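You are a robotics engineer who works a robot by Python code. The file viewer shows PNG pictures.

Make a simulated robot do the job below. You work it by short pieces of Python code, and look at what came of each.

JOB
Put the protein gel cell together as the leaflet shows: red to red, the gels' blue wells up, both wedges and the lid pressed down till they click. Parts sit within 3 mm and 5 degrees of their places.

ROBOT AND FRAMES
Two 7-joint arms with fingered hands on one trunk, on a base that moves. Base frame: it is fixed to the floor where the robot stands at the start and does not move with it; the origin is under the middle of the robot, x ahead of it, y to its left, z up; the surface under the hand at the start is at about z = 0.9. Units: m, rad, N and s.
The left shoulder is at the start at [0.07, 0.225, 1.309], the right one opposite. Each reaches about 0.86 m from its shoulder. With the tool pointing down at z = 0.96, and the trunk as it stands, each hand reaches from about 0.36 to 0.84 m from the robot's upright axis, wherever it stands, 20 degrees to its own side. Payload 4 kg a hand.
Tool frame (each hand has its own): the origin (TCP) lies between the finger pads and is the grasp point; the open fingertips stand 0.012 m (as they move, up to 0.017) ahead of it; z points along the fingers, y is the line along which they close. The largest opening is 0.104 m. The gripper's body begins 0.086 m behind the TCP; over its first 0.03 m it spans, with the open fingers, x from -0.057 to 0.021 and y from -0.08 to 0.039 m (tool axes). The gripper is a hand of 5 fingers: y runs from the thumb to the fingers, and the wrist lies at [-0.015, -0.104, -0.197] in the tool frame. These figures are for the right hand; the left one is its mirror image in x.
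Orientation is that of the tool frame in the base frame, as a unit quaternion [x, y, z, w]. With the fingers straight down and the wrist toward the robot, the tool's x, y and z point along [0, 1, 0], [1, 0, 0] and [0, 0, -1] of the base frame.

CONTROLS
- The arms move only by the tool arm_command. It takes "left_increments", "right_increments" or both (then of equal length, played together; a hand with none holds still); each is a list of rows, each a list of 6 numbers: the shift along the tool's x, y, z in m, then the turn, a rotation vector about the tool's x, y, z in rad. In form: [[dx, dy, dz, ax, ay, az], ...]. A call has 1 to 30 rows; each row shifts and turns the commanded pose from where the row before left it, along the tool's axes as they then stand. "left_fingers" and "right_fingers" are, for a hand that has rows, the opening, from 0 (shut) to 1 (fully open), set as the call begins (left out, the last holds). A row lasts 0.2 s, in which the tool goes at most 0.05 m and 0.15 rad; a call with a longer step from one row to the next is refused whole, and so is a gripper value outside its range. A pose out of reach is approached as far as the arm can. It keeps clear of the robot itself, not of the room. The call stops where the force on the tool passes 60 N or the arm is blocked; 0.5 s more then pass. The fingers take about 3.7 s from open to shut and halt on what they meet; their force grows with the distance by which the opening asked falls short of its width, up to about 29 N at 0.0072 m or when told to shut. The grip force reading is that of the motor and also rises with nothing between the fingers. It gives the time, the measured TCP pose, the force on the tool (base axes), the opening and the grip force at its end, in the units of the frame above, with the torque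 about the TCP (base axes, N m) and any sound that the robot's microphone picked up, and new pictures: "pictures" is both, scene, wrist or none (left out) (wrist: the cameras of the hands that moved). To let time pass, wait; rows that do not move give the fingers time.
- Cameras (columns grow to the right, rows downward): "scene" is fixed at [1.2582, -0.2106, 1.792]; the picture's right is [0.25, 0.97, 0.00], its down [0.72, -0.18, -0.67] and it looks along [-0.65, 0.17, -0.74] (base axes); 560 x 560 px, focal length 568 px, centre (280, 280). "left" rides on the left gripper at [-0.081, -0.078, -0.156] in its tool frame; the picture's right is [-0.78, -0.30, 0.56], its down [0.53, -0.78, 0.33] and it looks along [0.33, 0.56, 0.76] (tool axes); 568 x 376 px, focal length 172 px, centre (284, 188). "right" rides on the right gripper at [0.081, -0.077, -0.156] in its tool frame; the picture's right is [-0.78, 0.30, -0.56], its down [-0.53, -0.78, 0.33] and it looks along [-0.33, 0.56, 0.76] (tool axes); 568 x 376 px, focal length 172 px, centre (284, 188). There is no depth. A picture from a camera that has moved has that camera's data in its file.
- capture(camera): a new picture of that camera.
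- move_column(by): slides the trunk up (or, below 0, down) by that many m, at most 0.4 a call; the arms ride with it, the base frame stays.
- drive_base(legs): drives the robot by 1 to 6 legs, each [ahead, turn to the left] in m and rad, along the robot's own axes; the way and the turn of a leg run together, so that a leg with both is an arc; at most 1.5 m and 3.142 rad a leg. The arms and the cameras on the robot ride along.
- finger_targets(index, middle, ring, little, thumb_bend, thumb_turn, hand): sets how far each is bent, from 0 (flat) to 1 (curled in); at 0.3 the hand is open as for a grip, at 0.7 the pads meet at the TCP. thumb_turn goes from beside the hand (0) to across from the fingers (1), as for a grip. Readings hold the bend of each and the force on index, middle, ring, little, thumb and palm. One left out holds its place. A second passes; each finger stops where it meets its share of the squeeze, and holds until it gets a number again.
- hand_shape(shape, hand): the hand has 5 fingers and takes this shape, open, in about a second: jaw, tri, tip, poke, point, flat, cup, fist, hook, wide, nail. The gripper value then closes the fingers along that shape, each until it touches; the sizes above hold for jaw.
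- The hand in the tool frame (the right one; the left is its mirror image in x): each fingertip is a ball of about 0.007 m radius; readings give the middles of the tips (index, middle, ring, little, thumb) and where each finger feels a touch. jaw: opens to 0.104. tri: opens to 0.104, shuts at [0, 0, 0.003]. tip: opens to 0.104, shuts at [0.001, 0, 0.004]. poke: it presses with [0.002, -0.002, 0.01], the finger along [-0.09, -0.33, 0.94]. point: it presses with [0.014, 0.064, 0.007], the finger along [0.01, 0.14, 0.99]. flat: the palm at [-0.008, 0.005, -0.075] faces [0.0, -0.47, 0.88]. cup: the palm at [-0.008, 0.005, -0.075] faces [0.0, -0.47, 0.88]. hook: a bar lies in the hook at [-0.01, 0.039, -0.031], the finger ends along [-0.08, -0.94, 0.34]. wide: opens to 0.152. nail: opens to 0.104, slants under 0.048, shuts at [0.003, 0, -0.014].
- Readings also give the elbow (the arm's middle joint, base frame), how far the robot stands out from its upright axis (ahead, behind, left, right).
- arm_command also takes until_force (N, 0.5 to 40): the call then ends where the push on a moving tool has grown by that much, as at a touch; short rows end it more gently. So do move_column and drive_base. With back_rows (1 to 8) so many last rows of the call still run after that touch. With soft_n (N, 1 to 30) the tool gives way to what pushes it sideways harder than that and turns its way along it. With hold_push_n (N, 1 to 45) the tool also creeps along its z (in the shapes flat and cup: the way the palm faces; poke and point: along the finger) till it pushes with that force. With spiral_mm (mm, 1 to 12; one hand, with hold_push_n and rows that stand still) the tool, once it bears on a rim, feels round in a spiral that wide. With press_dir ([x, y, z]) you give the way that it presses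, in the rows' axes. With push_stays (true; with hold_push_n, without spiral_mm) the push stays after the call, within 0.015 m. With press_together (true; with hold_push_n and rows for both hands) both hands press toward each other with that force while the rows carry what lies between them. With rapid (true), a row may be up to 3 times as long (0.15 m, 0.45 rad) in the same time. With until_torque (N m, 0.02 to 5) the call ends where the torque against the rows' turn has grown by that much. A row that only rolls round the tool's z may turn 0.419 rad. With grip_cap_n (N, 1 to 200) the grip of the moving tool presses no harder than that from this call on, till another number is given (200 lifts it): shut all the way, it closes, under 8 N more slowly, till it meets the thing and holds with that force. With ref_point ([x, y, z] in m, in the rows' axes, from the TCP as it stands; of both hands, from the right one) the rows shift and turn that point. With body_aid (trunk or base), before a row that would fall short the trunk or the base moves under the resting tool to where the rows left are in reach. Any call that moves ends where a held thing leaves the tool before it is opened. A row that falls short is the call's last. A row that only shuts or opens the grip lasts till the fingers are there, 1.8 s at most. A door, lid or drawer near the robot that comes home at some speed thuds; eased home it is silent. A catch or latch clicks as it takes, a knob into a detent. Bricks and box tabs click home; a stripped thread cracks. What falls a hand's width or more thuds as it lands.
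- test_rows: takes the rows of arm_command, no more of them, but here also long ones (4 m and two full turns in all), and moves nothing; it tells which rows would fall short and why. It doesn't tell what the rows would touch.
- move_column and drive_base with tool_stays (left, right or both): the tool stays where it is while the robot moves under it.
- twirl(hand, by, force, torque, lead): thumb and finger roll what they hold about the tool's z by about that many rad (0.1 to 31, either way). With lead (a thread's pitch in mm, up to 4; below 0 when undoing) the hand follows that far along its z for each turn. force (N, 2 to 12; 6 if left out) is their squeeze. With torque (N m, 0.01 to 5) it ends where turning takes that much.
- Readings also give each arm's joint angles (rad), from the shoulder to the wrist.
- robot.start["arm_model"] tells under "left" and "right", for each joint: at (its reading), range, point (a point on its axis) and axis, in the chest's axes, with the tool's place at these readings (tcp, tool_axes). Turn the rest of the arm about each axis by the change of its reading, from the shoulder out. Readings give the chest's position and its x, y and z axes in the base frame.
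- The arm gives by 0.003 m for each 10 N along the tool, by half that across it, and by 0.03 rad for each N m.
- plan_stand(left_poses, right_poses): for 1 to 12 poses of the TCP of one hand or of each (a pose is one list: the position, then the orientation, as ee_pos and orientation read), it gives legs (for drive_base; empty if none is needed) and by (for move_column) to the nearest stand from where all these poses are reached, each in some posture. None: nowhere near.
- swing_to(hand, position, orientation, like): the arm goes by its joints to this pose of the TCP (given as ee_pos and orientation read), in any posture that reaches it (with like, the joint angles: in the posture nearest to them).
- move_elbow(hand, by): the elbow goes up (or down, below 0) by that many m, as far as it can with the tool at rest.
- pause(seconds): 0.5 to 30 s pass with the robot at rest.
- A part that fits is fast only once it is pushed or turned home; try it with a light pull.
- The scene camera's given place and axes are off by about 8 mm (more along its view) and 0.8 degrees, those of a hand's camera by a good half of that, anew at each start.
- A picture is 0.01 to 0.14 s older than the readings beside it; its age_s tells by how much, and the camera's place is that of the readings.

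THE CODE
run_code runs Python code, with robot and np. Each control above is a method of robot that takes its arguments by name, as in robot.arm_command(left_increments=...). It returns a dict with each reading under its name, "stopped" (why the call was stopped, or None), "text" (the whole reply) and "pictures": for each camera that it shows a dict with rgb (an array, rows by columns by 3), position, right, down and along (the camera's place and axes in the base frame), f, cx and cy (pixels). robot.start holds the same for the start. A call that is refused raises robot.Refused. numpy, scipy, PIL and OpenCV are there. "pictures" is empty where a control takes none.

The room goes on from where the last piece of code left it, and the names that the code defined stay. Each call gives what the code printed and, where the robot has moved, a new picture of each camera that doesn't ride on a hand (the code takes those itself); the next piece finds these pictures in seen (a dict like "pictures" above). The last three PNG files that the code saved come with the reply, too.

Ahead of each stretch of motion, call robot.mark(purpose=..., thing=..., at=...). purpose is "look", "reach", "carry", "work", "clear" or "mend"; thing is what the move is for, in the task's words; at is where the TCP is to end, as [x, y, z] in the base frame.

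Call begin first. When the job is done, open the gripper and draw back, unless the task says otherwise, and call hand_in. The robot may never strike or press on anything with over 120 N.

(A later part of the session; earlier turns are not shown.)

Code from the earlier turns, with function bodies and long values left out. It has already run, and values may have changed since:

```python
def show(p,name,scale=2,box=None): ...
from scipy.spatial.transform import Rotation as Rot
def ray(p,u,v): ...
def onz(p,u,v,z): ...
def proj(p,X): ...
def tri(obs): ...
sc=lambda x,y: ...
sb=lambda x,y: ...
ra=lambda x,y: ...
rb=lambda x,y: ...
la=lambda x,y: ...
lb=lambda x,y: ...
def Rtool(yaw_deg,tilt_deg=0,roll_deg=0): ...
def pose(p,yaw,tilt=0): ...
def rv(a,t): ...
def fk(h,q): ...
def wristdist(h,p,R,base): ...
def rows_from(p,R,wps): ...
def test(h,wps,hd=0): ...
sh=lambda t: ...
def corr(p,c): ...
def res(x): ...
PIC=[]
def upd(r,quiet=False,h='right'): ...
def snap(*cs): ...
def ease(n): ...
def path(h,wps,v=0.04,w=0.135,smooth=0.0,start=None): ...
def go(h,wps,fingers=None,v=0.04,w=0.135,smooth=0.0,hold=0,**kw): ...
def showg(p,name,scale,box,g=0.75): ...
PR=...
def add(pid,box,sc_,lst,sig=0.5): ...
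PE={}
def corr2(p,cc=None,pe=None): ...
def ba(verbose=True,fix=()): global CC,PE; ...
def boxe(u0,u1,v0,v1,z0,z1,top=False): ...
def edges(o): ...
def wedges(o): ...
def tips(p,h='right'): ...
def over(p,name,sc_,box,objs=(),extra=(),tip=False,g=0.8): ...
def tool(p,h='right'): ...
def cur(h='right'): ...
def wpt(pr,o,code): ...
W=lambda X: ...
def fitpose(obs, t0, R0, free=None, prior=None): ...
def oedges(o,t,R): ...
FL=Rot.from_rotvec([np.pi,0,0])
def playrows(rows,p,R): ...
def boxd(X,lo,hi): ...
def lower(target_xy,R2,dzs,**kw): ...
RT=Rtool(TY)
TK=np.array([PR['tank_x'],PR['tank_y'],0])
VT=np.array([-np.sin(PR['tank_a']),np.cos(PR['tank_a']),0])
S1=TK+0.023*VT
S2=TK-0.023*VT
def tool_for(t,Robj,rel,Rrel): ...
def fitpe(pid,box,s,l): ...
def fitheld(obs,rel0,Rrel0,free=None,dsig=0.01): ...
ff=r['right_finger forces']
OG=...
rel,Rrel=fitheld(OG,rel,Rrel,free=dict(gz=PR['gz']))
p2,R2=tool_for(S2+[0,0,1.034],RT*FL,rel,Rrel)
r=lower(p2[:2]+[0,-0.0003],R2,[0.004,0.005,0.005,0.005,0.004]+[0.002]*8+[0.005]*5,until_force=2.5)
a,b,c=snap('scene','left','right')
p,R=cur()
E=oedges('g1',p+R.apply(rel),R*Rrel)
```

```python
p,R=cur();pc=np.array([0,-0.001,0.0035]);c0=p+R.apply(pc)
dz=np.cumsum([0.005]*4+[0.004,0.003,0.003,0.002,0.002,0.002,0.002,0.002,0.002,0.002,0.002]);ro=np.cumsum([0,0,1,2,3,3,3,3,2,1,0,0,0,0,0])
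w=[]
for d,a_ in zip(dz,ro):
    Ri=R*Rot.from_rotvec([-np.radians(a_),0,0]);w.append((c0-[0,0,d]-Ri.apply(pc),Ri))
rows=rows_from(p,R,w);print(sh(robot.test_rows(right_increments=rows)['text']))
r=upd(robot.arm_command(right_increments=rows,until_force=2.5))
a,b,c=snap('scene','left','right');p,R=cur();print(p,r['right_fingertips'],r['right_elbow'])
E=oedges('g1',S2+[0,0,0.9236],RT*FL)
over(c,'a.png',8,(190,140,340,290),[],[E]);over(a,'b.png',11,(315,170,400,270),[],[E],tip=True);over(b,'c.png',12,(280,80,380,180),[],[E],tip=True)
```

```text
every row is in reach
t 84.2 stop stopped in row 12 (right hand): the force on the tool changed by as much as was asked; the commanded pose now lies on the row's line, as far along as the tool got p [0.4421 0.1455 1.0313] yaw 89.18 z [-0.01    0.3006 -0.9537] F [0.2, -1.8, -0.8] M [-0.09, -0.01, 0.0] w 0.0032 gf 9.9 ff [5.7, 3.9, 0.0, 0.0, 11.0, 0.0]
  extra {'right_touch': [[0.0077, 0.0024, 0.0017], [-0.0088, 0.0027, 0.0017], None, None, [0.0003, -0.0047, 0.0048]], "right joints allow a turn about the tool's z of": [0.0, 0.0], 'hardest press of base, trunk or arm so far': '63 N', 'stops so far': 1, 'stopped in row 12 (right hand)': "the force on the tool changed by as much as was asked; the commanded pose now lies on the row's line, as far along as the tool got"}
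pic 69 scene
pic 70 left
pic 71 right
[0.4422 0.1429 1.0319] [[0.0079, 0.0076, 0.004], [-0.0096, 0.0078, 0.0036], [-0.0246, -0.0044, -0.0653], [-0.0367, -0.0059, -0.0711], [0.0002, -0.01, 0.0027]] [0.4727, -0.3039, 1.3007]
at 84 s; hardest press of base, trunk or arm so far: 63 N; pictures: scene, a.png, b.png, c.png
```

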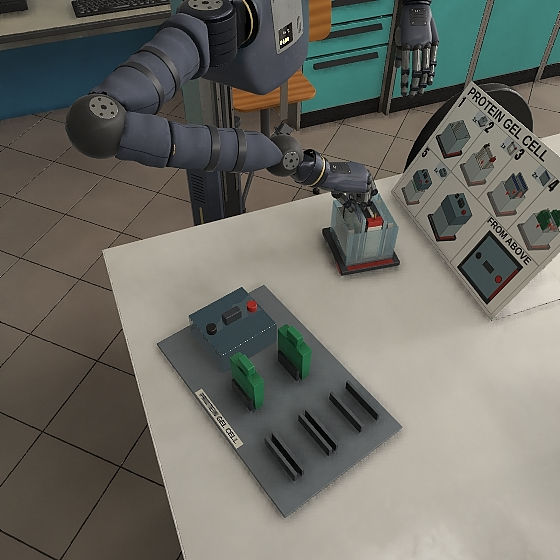

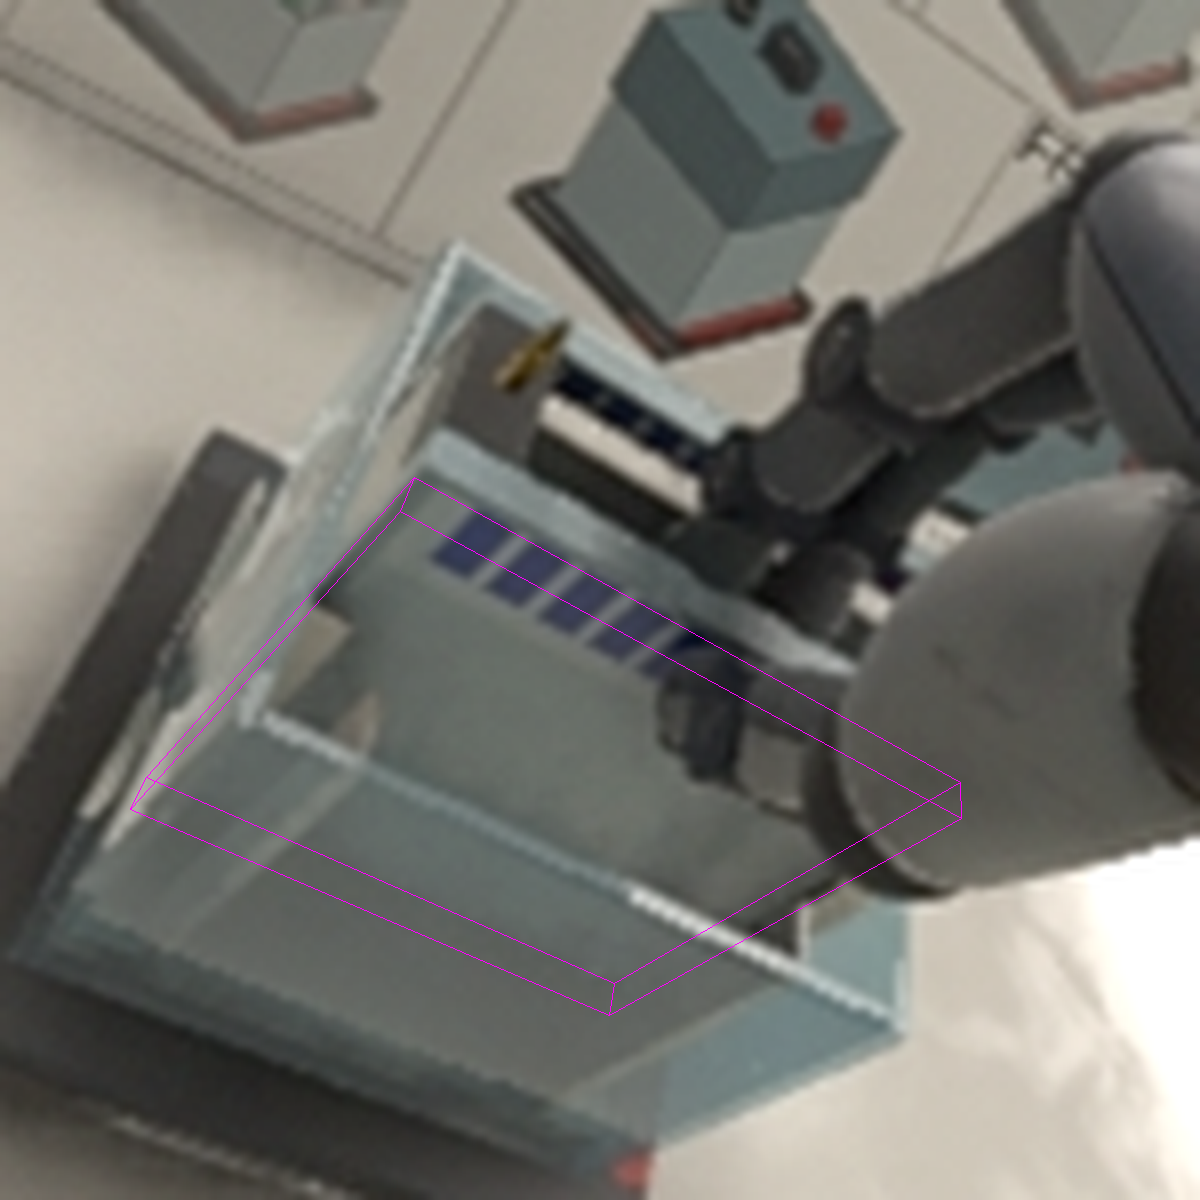

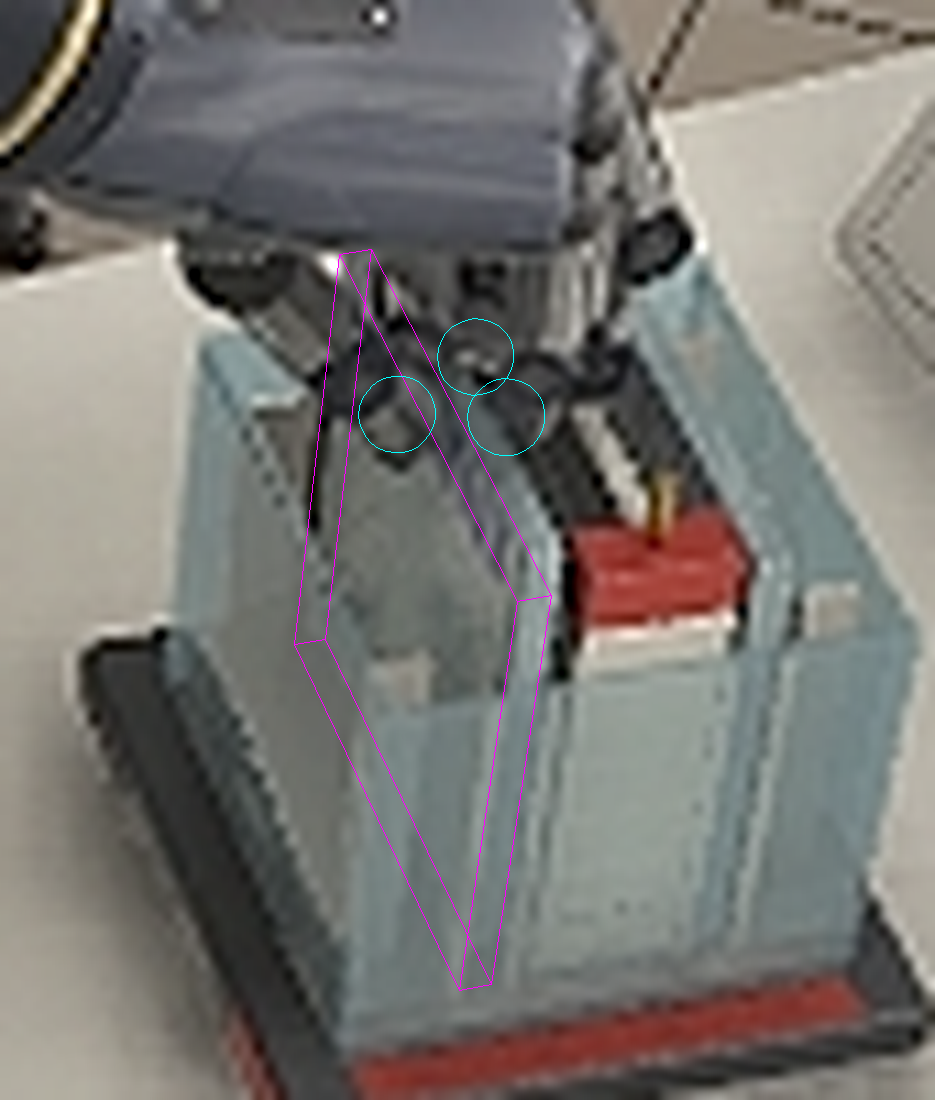

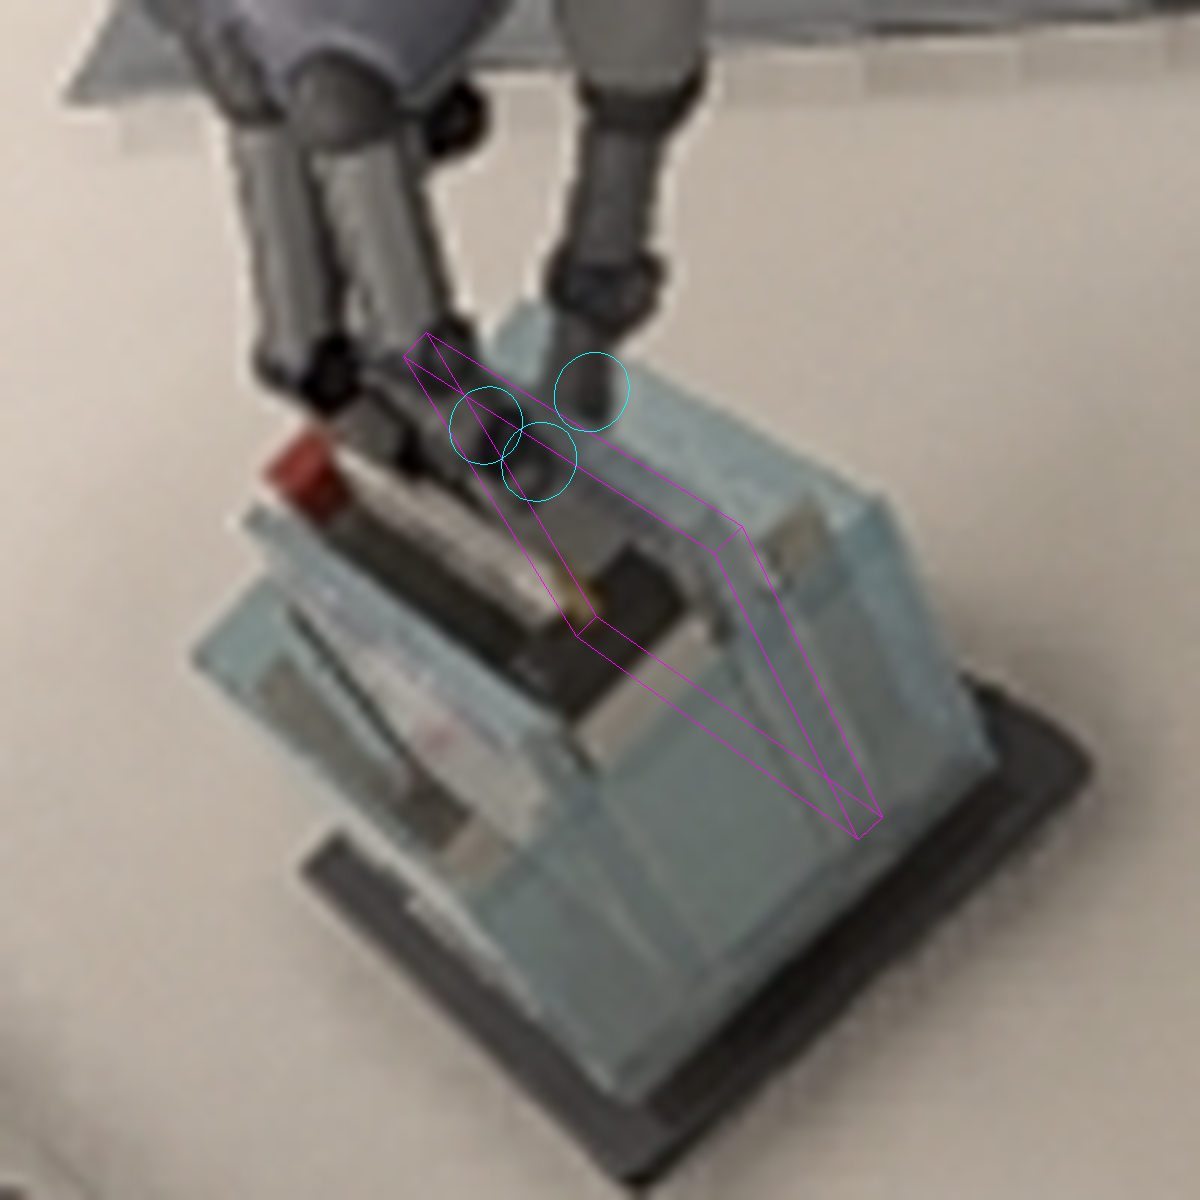

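```python
p,R=cur()
r=lower(p[:2]+[0,-0.0008],R,[0.002]*4+[0.001],until_force=4)
c,=snap('right');p,R=cur();print(p)
robot.mark(purpose='clear',thing='second gel',at=[float(p[0]),float(p[1]),1.072])
p1=p+[0,-0.001,0.001]
rows=[[0.]*6]*2+rows_from(p,R,[(p1,R),(p1,R)])+path('right',[(p1+[0,-0.002,0.015],R),(p+[0,-0.005,0.05],Rtool(92))],v=0.015,w=0.1,start=(p1,R))
r=upd(robot.arm_command(right_increments=rows,right_fingers=0.135))
a,b,c=snap('scene','left','right');print(cur()[0],r['right_fingertips'],r['right_joint angles'])
EA=[oedges('g1',S2+[0,0,0.9236],RT*FL),oedges('g1',S1+[0,0,0.9236],RT*FL),oedges('core',TK+[0,0,0.9236],RT*FL)]
top=lambda E:[e for e in E if min(e[0][2],e[1][2])>1.0]
over(c,'a.png',8,(185,140,335,290),['tank'],[top(e) for e in EA]);over(a,'b.png',11,(320,165,405,265),[],[top(e) for e in EA]);over(b,'c.png',12,(275,70,375,170),[],[top(e) for e in EA])
```

```text
t 85.9 stop stopped in row 5 (right hand): the force on the tool changed by as much as was asked; the commanded pose now lies on the row's line, as far along as the tool got p [0.4432 0.1435 1.0249] yaw 89.3 z [-0.0103  0.3006 -0.9537] F [-1.5, -2.5, 1.1] M [-0.02, 0.02, 0.01] w 0.0032 gf 10.2 ff [5.4, 7.7, 0.1, 0.0, 11.5, 0.0]
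  extra {'right_touch': [[0.0085, 0.0022, 0.0022], [-0.008, 0.0092, 0.0021], None, None, [-0.0003, -0.005, 0.0045]], "right joints allow a turn about the tool's z of": [0.0, 0.0], 'hardest press of base, trunk or arm so far': '63 N', 'stops so far': 1, 'stopped in row 5 (right hand)': "the force on the tool changed by as much as was asked; the commanded pose now lies on the row's line, as far along as the tool got"}
pic 72 right
[0.444  0.1417 1.0241]
t 89.1 stop None p [0.4421 0.1397 1.0738] yaw 91.83 z [ 0.002 -0.002 -1.   ] F [0.1, -0.5, -0.5] M [-0.01, 0.01, 0.0] w 0.0131 gf 0.1 ff [0.0, 0.0, 0.0, 0.0, 0.0, 0.1]
  extra {"right joints allow a turn about the tool's z of": [0.524, -3.491], 'hardest press of base, trunk or arm so far': '63 N', 'stops so far': 1}
pic 73 scene
pic 74 left
pic 75 right
[0.442  0.1369 1.0742] [[0.0089, 0.0134, 0.0041], [-0.0093, 0.0143, 0.0037], [-0.0248, -0.0069, -0.056], [-0.037, -0.0076, -0.0621], [0.0005, -0.015, 0.0034]] [1.698, 1.436, -1.845, 2.356, 1.349, -0.822, 0.213]
at 89 s; hardest press of base, trunk or arm so far: 63 N; pictures: scene, a.png, b.png, c.png
```

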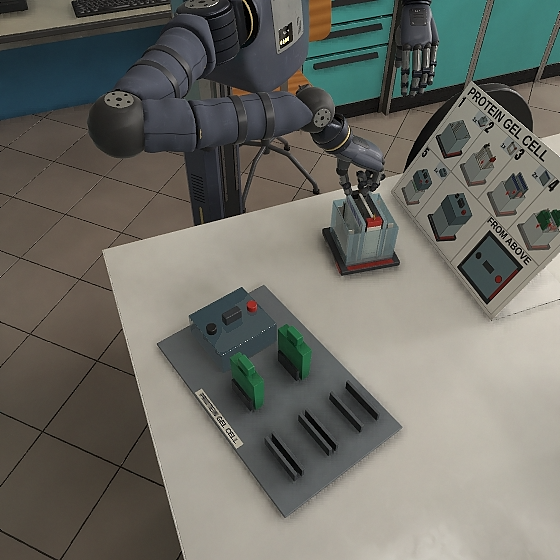

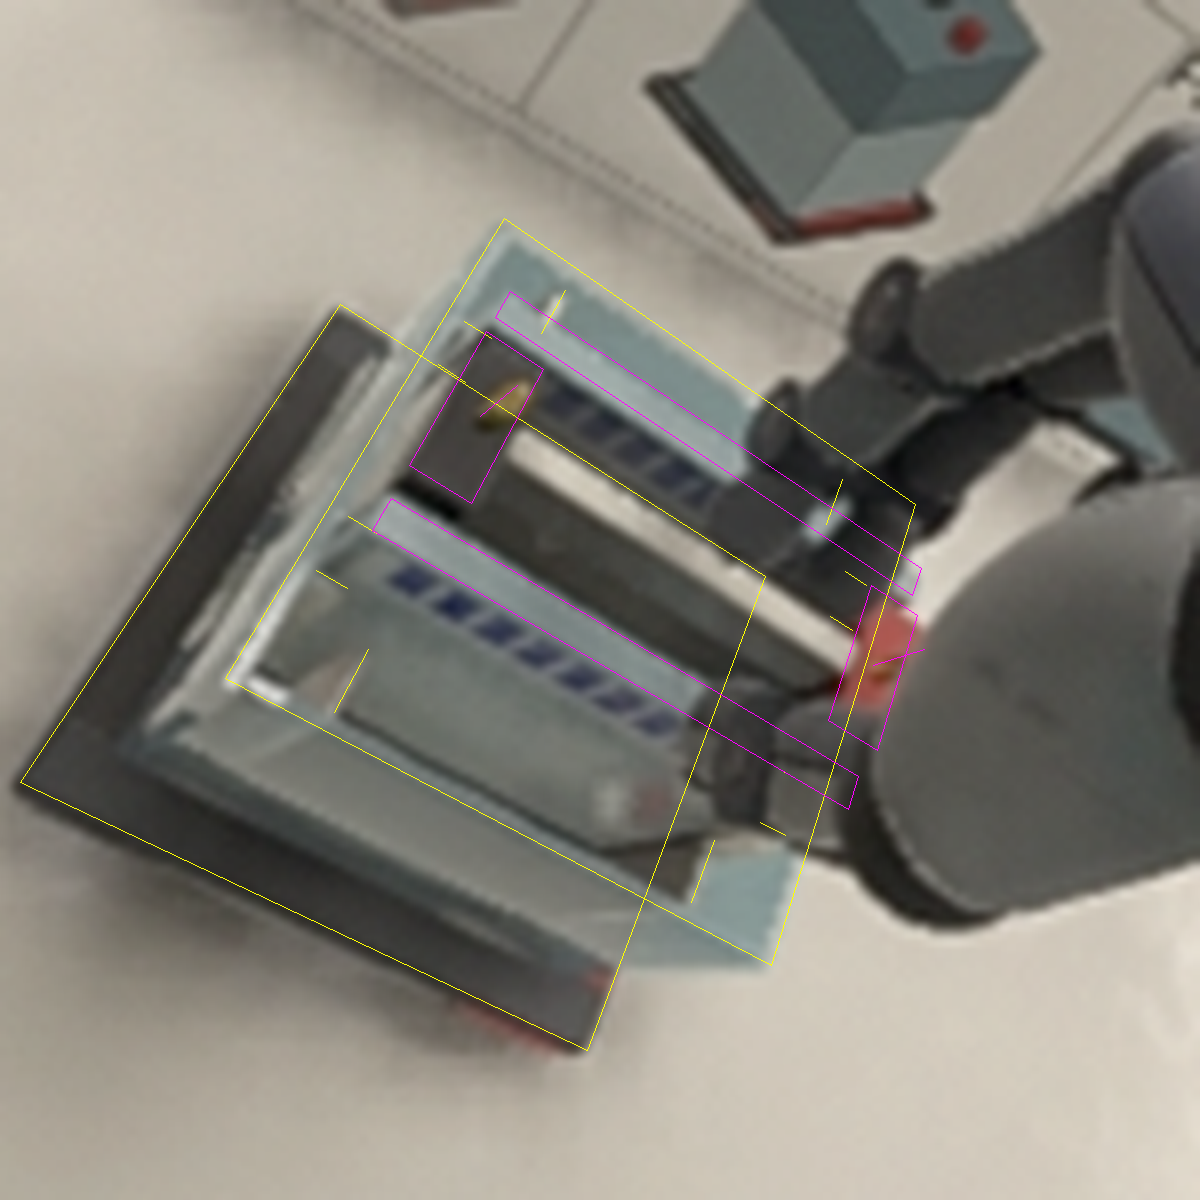

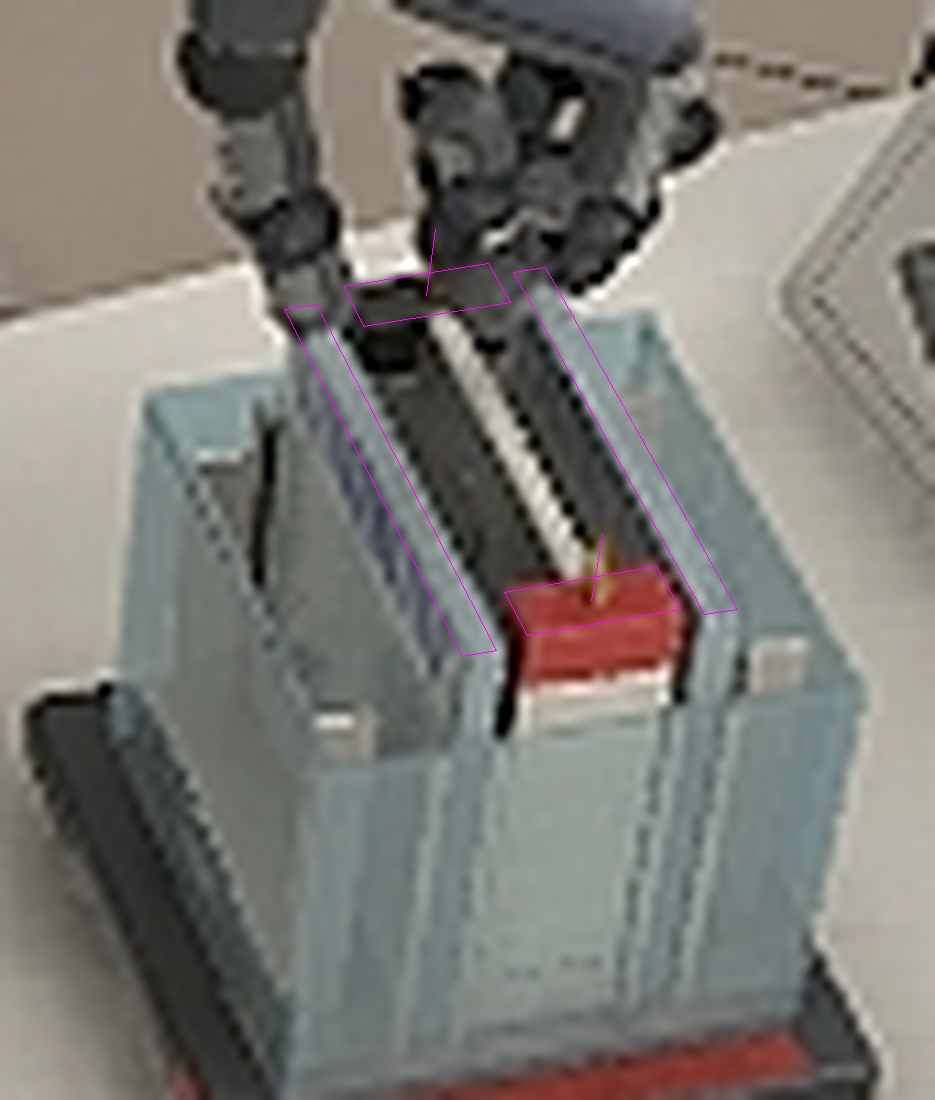

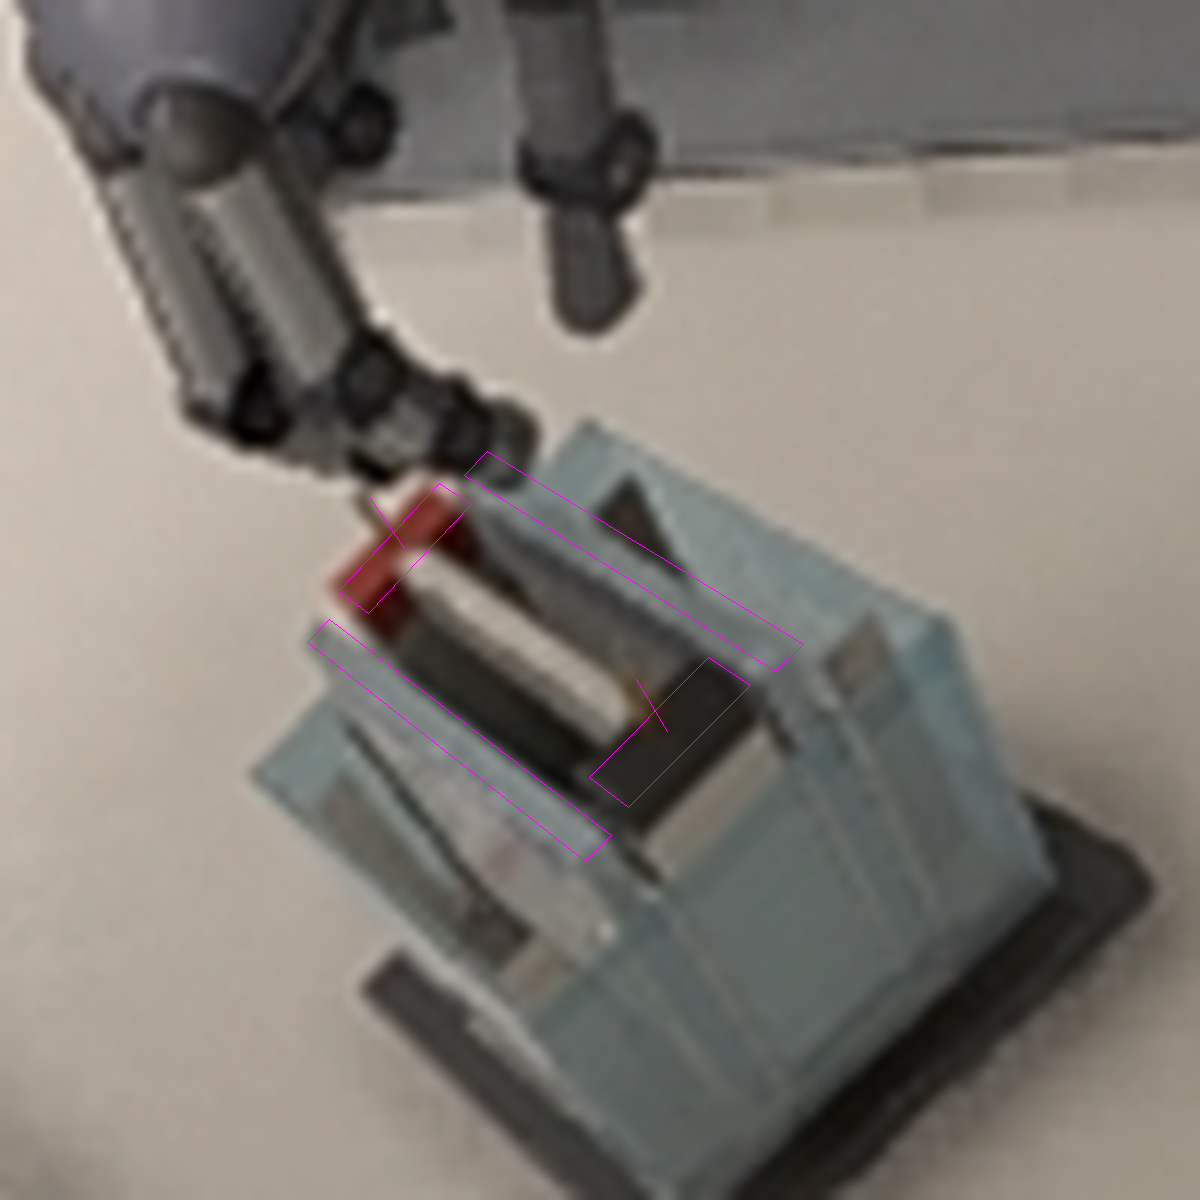

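```python
WY=113.7;W1=np.array([PR['w1_x'],PR['w1_y'],1.009]);W2=np.array([PR['w2_x'],PR['w2_y'],1.009])
robot.mark(purpose='reach',thing='first wedge',at=[float(v) for v in W1])
r=go('right',[(W1+[0,0,0.062],Rtool(WY)),(W1+[0,0,0.0005],Rtool(WY))],v=0.03,smooth=0.7,fingers=0.3)
if r:
    print(r['right_elbow'],r['right_fingertips'])
    a,c=snap('scene','right');p,R=cur();print(p,W1,'err tool',R.inv().apply(W1-p),(R.inv()*Rtool(WY)).as_rotvec())
    over(c,'a.png',4.5,(90,150,370,376),['w1','w2','lid'],tip=True);over(c,'b.png',4.5,(90,150,370,376))
```

```text
t 92.6 stop None p [ 0.7119 -0.0483  1.0091] yaw 113.9 z [ 0.0015  0.0024 -1.    ] F [0.0, 0.3, 0.3] M [-0.04, 0.02, -0.01] w 0.0321 gf 0.1 ff [0.0, 0.0, 0.0, 0.0, 0.1, 0.0]
  extra {"right joints allow a turn about the tool's z of": [4.189, -1.571], 'hardest press of base, trunk or arm so far': '63 N', 'stops so far': 1}
[0.5014, -0.265, 1.3009] [[0.0097, 0.023, 0.0044], [-0.0094, 0.022, 0.0048], [-0.0248, -0.0069, -0.056], [-0.037, -0.0076, -0.0621], [-0.0016, -0.0231, 0.0028]]
pic 76 scene
pic 77 right
[ 0.7127 -0.0514  1.0108] [ 0.71   -0.0518  1.009 ] err tool [0.0026 0.0007 0.0018] [0.0012 0.0047 0.0037]
at 93 s; hardest press of base, trunk or arm so far: 63 N; pictures: scene, a.png, b.png
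```

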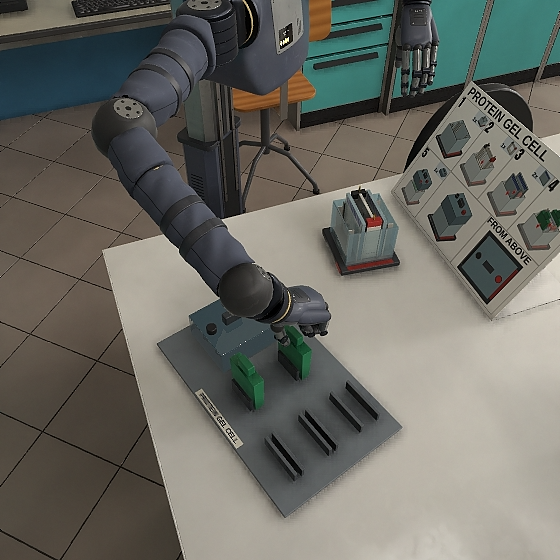

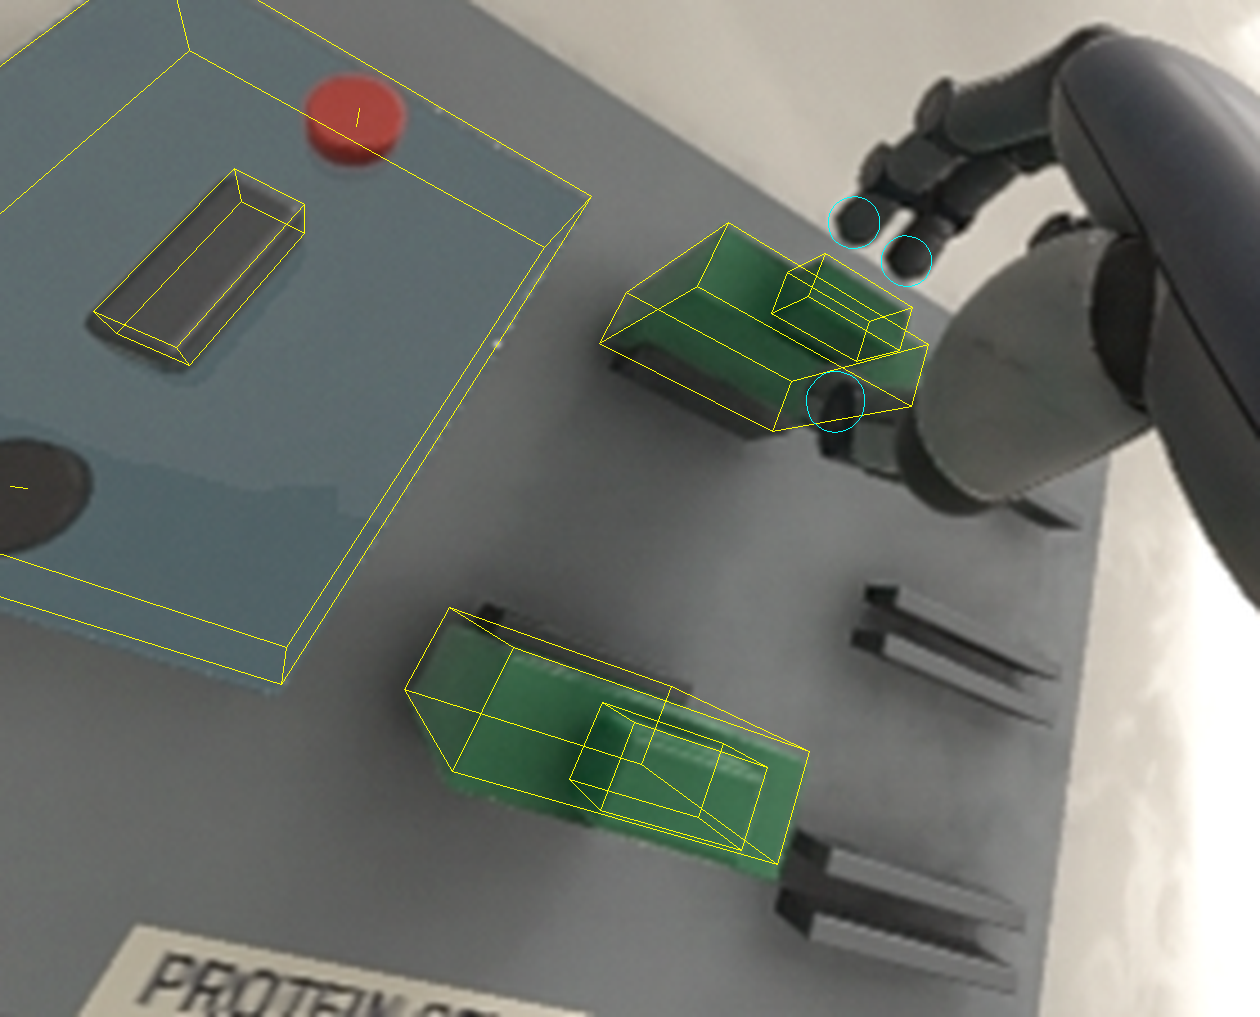

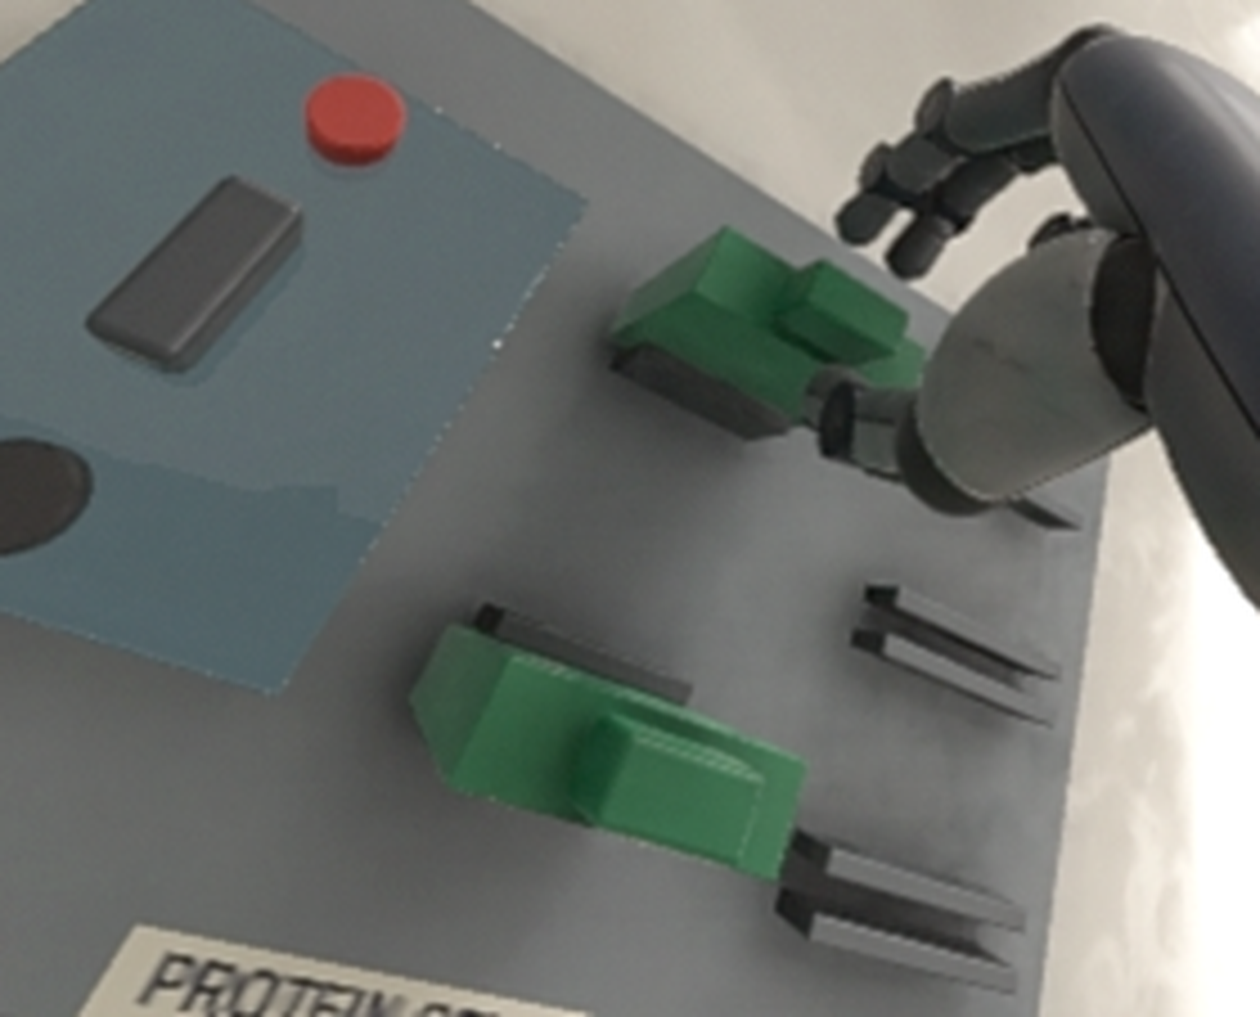

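```python
add(77,(90,150),4.5,[('lid','la_,lb_,lz',588,204),('lid','la_,-lb_,lz',278,697),('lid','0,lk,lkz',356,114),('lid','-ha,hb,hz',230,173),('lid','ha,hb,hz',304,211),('lid','-ha,-hb,hz',84,322),('w1','-wa,wb,wz',726,225),('w1','-wa,-wb,wz',693,293),('w1','-wta,wtb,wtz',822,257),('w1','wta,wtb,wtz',909,314),('w2','-wa,wb,wz',512,650),('w2','wa,wb,wz',808,762),('w2','wa,-wb,wz',776,880),('w2','-wa,-wb,wz',447,783)],0.6)
ba(False);print({k:round(PR[k],4) for k in PR if k[0] in 'wlh' or k[:4]=='tank'},PE[77])
r=upd(robot.arm_command(right_increments=[[0.0025,-0.0003,0.0015,0,0,0]]+[[0.]*6]*6,right_fingers=0,grip_cap_n=10));print(r['right_fingertips'])
c,=snap('right');p,R=cur();rel=R.inv().apply([PR['w1_x'],PR['w1_y'],PR['yz']]-p);Rrel=FL;print(rel)
over(c,'d.png',8,(200,160,340,270),['w1'],tip=True)
```

```text
rms 0.3012682284825429
  big (2, 'core', '-ca,cb,yz', array([-0.4656,  1.0155]))
  big (6, 'tank', 'su,sv,sz', array([ 0.48 , -1.309]))
  big (8, 'tank', '-ta,tb,tz', array([-0.4476, -1.0794]))
  big (8, 'tank', '-ba,-bb,bz', array([0.4016, 1.0297]))
scene [-0.0022  0.0097  0.0034 -0.0032 -0.006  -0.0128  0.0002]
left [-0.0003 -0.005   0.0039  0.0082 -0.004  -0.0076 -0.0004]
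right [ 0.0009  0.0002 -0.0067  0.0043  0.0003  0.0063 -0.0008]
{'tank_x': np.float64(0.4424), 'tank_y': np.float64(0.166), 'tank_a': np.float64(0.0122), 'w1_x': np.float64(0.71), 'w1_y': np.float64(-0.052), 'w1_a': np.float64(0.4182), 'w2_x': np.float64(0.7493), 'w2_y': np.float64(-0.1436), 'w2_a': np.float64(0.4076), 'wa': np.float64(0.0349), 'wb': np.float64(0.0099), 'wz': np.float64(0.993), 'wta': np.float64(0.0142), 'wtb': np.float64(0.0062), 'wtz': np.float64(1.0127), 'lid_x': np.float64(0.6195), 'lid_y': np.float64(-0.1457), 'lid_a': np.float64(0.4102), 'la_': np.float64(0.0551), 'lb_': np.float64(0.0592), 'lz': np.float64(0.963), 'lk': np.float64(0.044), 'lkz': np.float64(0.9738), 'ha': np.float64(0.0071), 'hb': np.float64(0.0166), 'hz': np.float64(0.985)} [ 0.0002 -0.0006  0.0003  0.0013  0.0004  0.0005]
t 94.4 stop None p [ 0.7092 -0.0503  1.0083] yaw 113.9 z [ 0.0035  0.0028 -1.    ] F [-0.1, 0.0, -0.2] M [-0.03, 0.02, 0.04] w 0.011 gf 10.2 ff [4.6, 4.3, 0.0, 0.1, 8.6, 0.1]
  extra {'left_mean force': [-0.24, 0.06, 0.1], 'right_mean force': [-0.16, 0.13, 0.17], 'right_touch': [[0.009, 0.0039, 0.0044], [-0.0091, 0.0046, 0.0044], None, None, [-0.0008, -0.0094, 0.0015]], "right joints allow a turn about the tool's z of": [4.189, -1.571], 'hardest press of base, trunk or arm so far': '63 N', 'stops so far': 1}
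[[0.0081, 0.0097, 0.0033], [-0.0087, 0.0088, 0.0026], [-0.0251, -0.007, -0.0592], [-0.0365, -0.008, -0.0666], [-0.0004, -0.0152, 0.0027]]
pic 78 right
[ 0.0006 -0.0012  0.0995]
at 94 s; hardest press of base, trunk or arm so far: 63 N; pictures: scene, d.png
```

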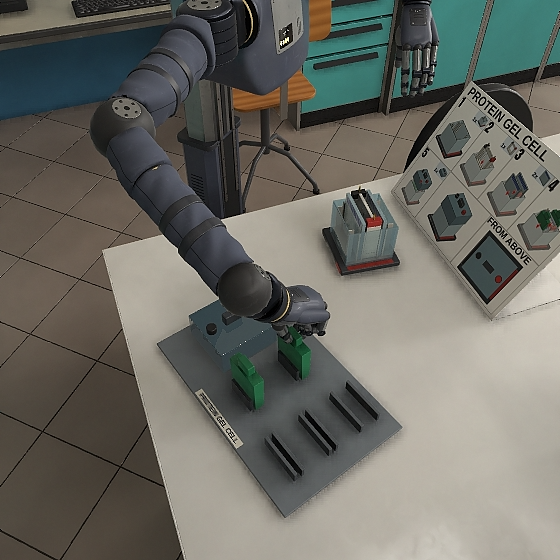

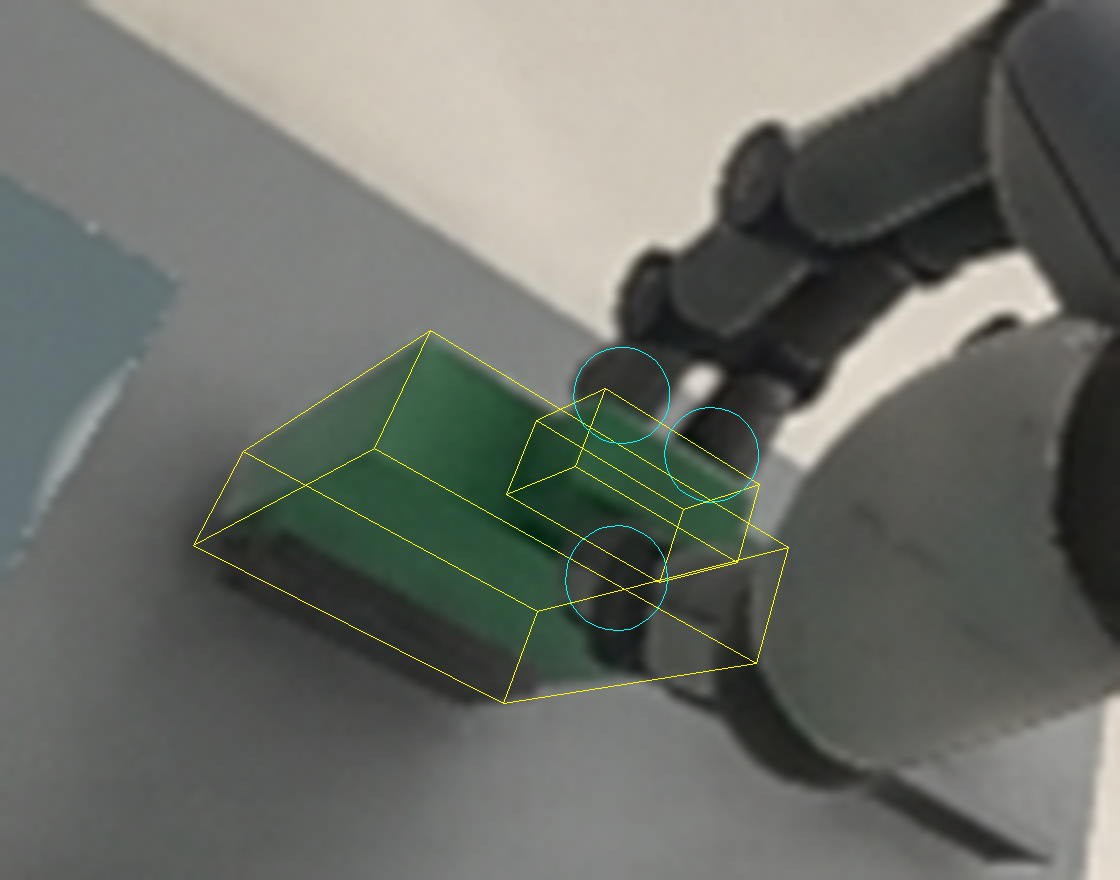

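```python
Q1=TK+0.038*VT;Q2=TK-0.038*VT
rel=np.array([0.0006,-0.0022,0.0995])
robot.mark(purpose='carry',thing='first wedge',at=[float(Q1[0]),float(Q1[1]),1.036])
p,R=cur();p2,R2=tool_for(Q1+[0,0,1.032],RT*FL,rel,Rrel)
r=go('right',[(p+[0,0,0.05],R),(p+[-0.03,0.035,0.13],Rtool(110)),(p2+[0,0,0.035],R2),(p2,R2)],v=0.028,w=0.14,smooth=0.7)
print(r['right_elbow'],r['right_fingertips'])
a,b,c=snap('scene','left','right');p,R=cur();print(p,p2)
over(c,'a.png',10,(200,170,320,285),g=0.65);over(a,'b.png',11,(330,140,415,240),g=0.65);over(b,'c.png',12,(265,70,365,170),g=0.65)
```

```text
t 98.9 stop None p [0.4413 0.2082 1.1298] yaw 90.92 z [-0.004 -0.002 -1.   ] F [0.4, 0.8, -1.2] M [0.02, 0.03, 0.0] w 0.0108 gf 9.7 ff [4.5, 4.3, 0.0, 0.0, 8.7, 0.1]
  extra {'right_touch': [[0.0091, 0.0039, 0.0034], [-0.0096, 0.004, 0.0041], None, None, [-0.0004, -0.0093, 0.0016]], "right joints allow a turn about the tool's z of": [2.443, -3.316], 'hardest press of base, trunk or arm so far': '63 N', 'stops so far': 1}
[0.5264, -0.1958, 1.3382] [[0.0081, 0.0097, 0.0033], [-0.0087, 0.0088, 0.0026], [-0.0255, -0.0049, -0.0648], [-0.0371, -0.0062, -0.0701], [-0.0004, -0.0152, 0.0027]]
pic 79 scene
pic 80 left
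pic 81 right
[0.4409 0.2056 1.1299] [0.4425 0.2061 1.1315]
at 99 s; hardest press of base, trunk or arm so far: 63 N; pictures: scene, a.png, b.png, c.png
```

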